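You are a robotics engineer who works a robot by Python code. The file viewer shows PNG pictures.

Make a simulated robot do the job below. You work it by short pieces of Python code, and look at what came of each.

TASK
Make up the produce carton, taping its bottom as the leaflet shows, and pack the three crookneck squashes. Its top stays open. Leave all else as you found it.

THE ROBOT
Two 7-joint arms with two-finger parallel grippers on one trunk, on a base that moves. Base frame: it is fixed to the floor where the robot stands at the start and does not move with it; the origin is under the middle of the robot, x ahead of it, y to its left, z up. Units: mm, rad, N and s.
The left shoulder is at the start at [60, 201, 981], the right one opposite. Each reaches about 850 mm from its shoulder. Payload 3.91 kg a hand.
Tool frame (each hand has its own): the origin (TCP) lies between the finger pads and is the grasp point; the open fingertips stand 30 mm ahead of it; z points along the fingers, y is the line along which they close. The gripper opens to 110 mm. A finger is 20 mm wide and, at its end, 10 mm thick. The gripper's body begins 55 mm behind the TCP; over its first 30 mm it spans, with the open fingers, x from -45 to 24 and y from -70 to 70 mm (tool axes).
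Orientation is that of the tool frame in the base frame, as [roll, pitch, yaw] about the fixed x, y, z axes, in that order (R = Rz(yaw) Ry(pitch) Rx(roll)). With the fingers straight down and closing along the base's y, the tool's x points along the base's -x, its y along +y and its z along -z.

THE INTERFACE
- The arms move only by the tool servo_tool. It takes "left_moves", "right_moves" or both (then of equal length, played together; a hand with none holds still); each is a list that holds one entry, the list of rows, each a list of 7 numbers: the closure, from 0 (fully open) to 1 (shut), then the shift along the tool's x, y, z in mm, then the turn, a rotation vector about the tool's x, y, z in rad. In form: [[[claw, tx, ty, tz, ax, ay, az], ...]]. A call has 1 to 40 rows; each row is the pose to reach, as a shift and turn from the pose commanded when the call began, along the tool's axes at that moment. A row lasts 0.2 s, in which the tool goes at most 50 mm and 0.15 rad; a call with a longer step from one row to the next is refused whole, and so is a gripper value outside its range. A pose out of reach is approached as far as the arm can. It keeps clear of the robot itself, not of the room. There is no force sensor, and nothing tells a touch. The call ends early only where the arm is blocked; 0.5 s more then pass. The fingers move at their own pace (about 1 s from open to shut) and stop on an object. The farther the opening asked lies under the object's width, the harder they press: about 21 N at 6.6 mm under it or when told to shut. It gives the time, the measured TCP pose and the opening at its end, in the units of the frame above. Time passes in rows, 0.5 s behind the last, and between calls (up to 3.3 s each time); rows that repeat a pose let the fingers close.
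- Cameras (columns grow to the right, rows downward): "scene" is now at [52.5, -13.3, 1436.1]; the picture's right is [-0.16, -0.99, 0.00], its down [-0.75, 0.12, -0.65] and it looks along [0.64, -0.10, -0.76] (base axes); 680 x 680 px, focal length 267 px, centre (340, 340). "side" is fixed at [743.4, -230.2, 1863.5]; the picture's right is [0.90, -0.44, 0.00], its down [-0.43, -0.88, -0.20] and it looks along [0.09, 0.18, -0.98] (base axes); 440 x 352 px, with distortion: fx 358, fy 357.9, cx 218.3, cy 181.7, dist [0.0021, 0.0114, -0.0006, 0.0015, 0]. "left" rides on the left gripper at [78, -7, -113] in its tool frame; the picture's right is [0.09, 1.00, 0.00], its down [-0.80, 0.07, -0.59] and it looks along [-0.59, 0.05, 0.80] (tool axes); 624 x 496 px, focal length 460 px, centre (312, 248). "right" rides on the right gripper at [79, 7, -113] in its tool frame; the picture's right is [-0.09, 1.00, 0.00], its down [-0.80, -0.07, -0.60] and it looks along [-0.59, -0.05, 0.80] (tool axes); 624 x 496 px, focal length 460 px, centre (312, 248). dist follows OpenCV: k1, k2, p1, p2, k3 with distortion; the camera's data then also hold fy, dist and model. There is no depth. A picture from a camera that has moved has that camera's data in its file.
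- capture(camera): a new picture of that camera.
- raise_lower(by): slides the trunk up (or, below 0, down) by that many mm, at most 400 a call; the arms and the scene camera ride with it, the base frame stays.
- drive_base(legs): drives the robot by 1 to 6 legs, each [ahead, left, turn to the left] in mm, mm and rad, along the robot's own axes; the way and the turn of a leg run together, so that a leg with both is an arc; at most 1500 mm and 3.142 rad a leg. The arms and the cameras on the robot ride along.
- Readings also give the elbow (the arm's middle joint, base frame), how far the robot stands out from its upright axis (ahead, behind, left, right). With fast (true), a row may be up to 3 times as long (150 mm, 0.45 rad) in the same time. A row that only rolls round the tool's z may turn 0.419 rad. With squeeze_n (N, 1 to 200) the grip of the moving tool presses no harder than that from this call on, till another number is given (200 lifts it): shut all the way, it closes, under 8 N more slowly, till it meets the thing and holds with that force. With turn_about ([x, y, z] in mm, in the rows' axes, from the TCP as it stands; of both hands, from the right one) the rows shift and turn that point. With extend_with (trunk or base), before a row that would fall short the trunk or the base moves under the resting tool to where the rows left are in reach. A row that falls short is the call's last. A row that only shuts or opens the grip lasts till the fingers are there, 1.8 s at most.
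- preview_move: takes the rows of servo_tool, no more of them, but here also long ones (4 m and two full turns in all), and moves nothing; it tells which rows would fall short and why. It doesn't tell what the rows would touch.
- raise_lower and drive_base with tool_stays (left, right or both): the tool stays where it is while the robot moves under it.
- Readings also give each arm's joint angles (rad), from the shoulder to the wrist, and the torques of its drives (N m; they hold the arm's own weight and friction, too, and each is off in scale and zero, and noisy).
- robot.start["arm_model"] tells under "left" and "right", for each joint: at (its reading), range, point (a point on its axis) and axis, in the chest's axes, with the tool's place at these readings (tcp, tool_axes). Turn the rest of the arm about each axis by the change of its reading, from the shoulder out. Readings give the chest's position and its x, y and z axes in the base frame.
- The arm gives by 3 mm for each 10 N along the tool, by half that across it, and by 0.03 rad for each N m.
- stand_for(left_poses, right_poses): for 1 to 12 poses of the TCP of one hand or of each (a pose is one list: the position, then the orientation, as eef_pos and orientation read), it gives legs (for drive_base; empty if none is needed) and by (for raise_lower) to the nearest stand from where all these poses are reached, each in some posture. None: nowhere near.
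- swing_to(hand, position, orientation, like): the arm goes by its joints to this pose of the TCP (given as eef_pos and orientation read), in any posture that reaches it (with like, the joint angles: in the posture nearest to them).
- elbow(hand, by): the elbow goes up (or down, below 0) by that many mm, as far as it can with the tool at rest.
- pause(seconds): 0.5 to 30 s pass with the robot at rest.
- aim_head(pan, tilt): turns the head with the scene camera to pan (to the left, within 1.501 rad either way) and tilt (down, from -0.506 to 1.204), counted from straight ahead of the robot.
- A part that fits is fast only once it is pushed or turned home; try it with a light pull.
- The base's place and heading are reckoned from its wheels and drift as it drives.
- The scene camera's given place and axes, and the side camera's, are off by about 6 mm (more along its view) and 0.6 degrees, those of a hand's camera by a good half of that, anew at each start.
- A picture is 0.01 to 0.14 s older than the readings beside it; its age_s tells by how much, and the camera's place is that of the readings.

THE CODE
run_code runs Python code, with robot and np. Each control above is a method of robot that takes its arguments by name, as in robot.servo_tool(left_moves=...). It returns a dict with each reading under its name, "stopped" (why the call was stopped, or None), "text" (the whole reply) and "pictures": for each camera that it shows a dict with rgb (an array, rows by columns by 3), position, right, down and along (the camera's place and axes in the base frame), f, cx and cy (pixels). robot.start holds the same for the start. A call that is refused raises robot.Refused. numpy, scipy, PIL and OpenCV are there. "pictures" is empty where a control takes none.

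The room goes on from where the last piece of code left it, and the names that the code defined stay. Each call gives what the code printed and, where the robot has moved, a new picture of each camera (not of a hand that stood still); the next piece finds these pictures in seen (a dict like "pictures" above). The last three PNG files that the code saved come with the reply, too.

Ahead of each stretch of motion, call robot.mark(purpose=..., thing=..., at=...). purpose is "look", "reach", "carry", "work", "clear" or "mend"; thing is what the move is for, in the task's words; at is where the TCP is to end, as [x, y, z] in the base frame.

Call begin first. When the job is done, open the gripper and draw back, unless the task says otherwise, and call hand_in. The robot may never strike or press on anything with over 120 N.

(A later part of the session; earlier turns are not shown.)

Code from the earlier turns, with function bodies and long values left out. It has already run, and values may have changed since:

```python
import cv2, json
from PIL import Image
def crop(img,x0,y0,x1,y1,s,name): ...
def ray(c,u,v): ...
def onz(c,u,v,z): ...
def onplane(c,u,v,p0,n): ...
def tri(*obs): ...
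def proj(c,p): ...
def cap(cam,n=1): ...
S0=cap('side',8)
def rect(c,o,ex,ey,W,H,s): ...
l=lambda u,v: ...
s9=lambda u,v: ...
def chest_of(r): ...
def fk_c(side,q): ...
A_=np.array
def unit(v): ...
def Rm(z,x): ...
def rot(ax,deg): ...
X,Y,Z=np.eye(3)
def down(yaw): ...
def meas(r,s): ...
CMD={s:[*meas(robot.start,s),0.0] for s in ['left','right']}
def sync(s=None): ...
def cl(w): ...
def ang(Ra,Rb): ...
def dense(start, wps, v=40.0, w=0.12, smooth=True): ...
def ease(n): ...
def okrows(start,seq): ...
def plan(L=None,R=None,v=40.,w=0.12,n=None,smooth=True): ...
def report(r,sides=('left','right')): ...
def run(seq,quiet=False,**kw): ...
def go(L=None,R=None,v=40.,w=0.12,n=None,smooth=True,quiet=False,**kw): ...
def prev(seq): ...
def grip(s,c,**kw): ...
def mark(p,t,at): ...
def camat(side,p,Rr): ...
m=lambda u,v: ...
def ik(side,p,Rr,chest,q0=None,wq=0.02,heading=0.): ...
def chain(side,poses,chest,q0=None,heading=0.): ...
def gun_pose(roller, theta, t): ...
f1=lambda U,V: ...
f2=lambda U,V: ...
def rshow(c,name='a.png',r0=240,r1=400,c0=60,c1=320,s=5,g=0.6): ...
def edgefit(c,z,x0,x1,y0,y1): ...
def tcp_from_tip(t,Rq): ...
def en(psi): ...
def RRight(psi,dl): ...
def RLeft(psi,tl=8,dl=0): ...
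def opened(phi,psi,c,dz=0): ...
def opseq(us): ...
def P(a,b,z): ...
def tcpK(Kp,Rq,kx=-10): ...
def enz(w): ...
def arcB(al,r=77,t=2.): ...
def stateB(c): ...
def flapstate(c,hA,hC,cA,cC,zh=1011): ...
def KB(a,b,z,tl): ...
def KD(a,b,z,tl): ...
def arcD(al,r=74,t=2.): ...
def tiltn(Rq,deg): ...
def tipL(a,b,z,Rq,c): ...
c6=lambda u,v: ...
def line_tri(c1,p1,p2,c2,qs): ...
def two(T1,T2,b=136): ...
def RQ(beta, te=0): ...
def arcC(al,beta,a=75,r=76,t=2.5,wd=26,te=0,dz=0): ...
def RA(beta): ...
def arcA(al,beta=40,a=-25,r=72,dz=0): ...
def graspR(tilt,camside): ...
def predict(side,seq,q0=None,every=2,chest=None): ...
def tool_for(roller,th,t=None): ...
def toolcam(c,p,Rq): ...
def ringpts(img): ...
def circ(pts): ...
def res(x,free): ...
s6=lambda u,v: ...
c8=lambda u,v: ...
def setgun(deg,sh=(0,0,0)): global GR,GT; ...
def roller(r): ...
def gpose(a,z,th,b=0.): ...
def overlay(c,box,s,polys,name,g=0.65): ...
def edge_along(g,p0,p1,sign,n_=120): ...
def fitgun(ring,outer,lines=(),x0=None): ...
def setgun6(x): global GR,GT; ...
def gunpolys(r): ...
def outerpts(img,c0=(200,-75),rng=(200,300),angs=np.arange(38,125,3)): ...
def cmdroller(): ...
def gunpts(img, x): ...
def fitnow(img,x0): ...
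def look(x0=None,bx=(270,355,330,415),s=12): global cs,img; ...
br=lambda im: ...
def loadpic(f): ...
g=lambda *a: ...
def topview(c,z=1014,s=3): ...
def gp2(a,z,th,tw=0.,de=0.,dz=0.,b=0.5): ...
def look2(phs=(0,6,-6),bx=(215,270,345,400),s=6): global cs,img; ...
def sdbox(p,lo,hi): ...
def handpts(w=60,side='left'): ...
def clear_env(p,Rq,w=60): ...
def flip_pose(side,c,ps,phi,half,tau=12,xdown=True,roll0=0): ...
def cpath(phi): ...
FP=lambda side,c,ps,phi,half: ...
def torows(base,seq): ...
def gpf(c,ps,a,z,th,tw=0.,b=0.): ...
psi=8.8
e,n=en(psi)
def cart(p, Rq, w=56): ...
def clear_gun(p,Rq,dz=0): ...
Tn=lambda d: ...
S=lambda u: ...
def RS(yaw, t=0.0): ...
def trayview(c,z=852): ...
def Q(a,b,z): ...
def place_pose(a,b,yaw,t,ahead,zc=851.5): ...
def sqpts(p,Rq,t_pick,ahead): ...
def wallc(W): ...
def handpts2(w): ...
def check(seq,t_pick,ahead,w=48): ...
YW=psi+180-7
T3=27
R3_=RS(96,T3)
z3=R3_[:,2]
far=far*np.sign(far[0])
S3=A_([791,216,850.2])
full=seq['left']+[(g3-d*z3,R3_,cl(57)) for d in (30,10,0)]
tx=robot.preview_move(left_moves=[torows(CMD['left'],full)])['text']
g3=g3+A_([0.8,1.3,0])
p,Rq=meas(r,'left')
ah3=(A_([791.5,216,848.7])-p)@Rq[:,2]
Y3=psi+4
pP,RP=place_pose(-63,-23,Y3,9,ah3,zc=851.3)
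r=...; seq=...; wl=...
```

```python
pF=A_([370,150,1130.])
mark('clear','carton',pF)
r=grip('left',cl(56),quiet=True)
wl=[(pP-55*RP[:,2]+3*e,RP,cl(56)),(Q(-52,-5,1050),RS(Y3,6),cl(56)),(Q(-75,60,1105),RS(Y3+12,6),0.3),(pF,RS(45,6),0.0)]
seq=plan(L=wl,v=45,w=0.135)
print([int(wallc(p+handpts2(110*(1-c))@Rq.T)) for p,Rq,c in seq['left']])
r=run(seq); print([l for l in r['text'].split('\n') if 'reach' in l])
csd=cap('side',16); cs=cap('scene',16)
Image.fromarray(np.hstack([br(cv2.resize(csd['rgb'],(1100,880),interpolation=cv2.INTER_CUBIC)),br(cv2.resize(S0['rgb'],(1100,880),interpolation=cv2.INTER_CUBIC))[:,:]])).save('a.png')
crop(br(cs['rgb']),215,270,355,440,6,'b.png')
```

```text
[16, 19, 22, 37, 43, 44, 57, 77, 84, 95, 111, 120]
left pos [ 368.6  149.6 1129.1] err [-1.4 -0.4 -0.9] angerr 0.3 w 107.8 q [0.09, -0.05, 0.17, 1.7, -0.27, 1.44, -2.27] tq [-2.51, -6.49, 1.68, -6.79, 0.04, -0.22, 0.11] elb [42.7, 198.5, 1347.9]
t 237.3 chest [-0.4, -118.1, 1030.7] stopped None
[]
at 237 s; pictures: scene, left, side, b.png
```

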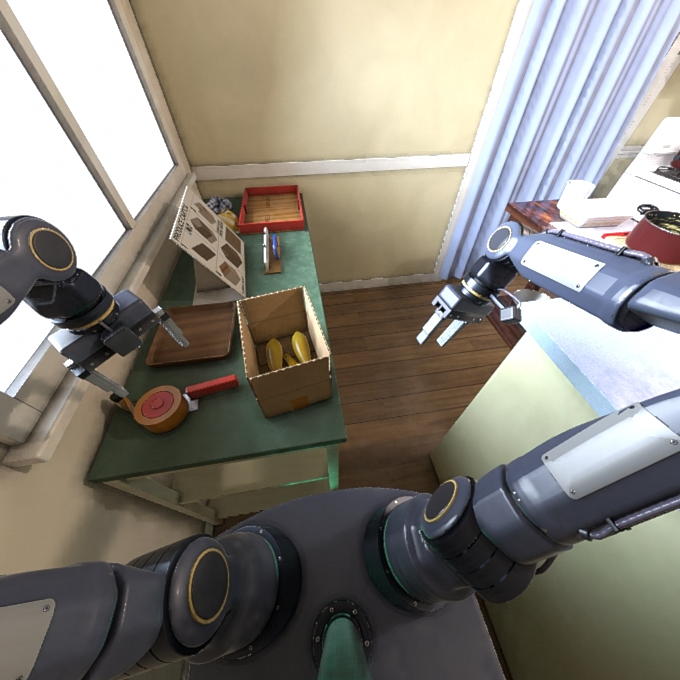

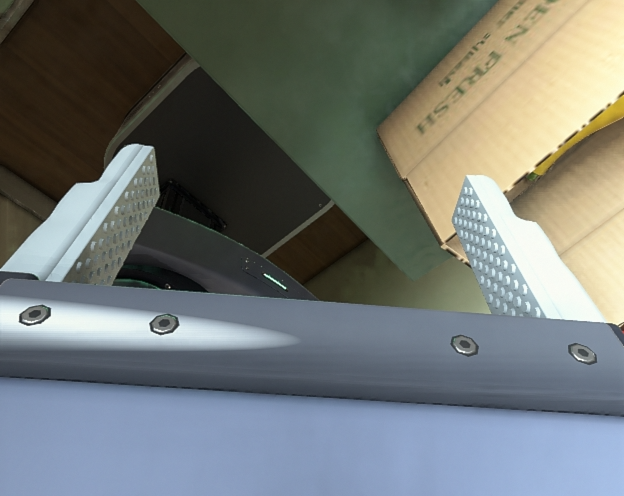

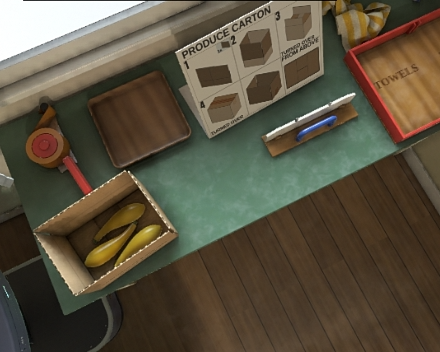

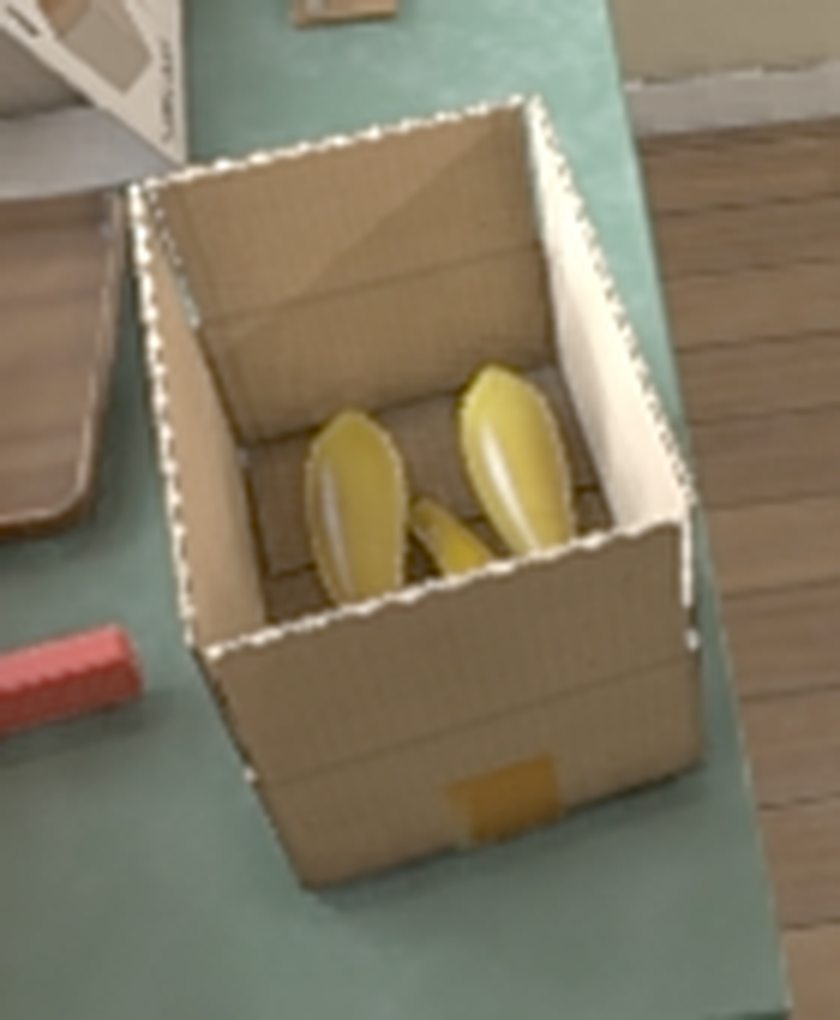

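```python
csd=cap('side',30)
a=br(cv2.resize(csd['rgb'],(792,634),interpolation=cv2.INTER_CUBIC)); b=br(cv2.resize(S0['rgb'],(792,634),interpolation=cv2.INTER_CUBIC))
Image.fromarray(np.hstack([b,a])).save('a.png')
crop(br(csd['rgb']),25,160,190,305,7,'b.png')
```

```text
at 237 s; pictures: a.png, b.png
```

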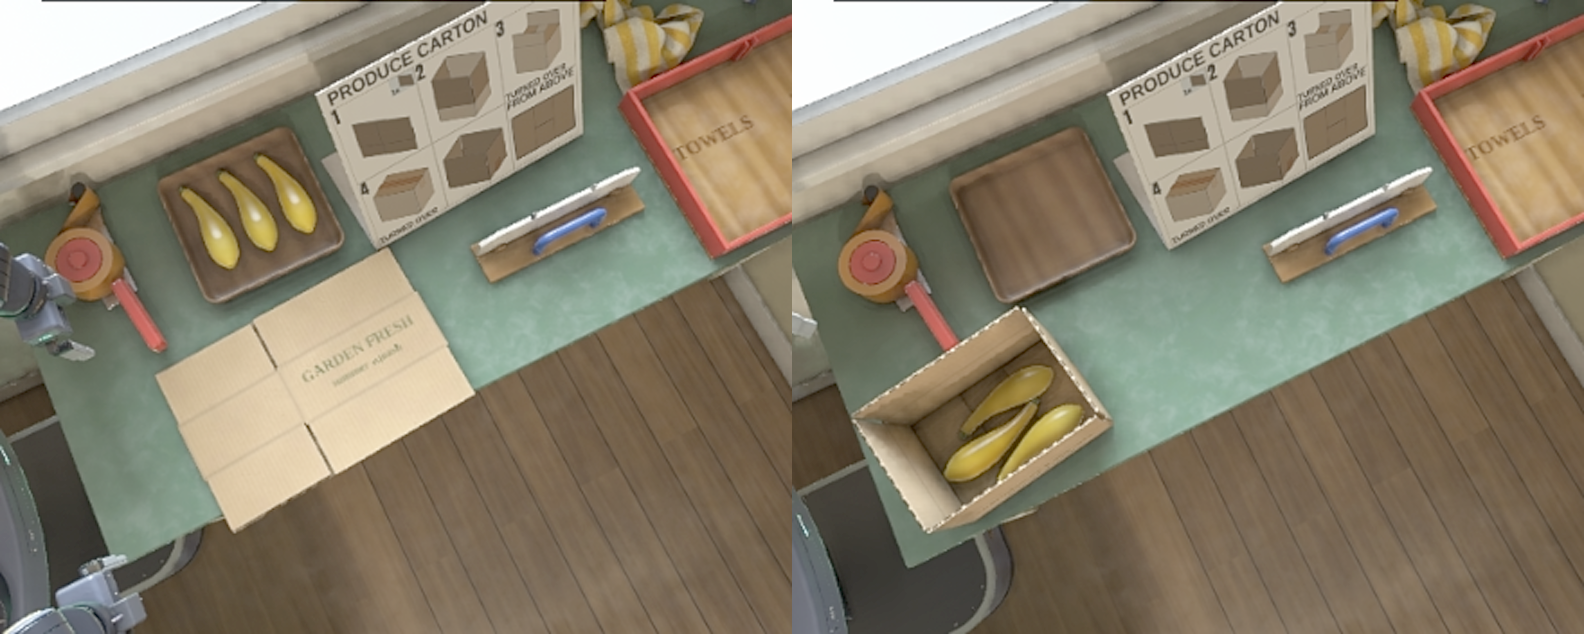

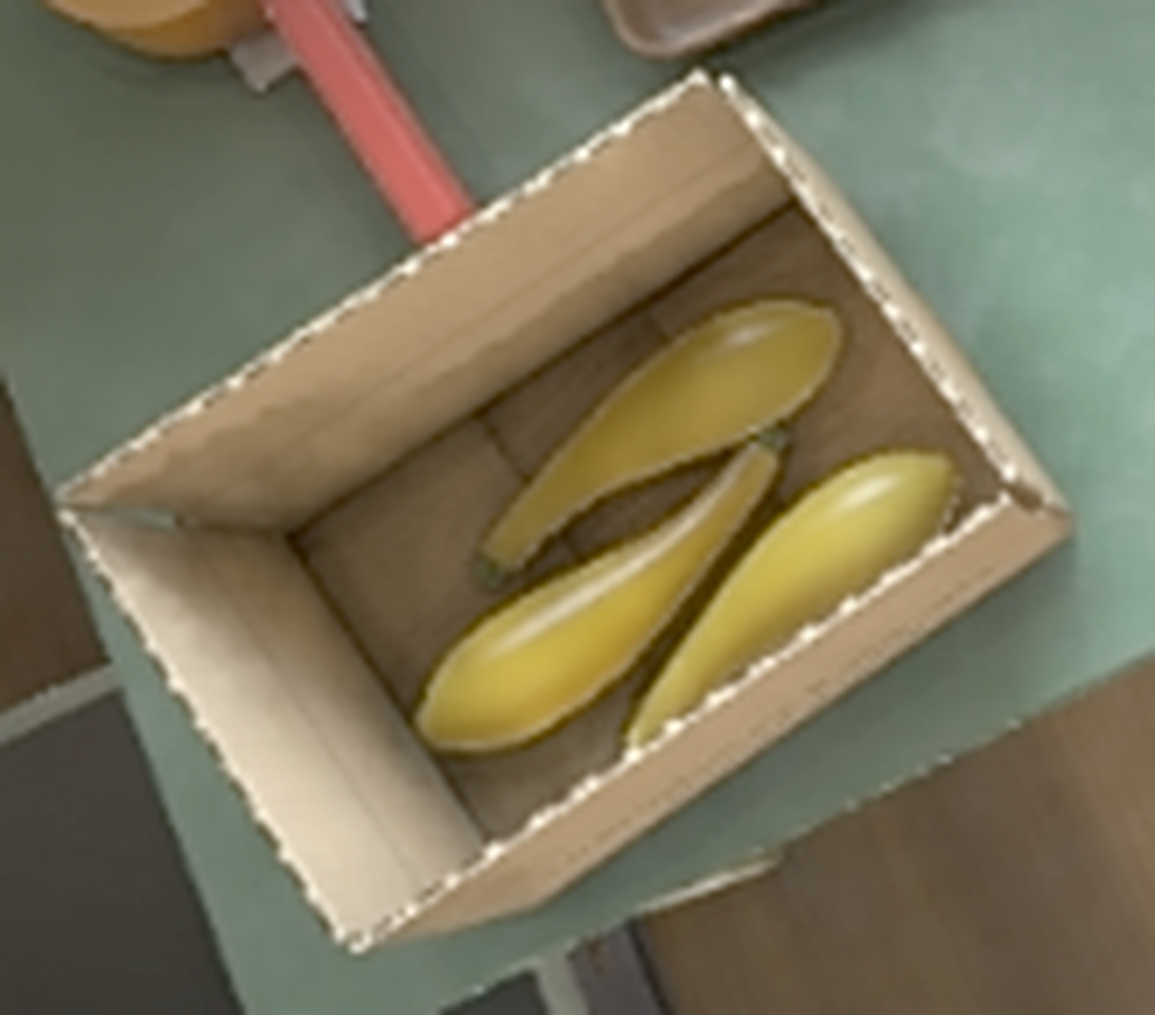

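Request:
hand_in()

```text
Handed in.
```

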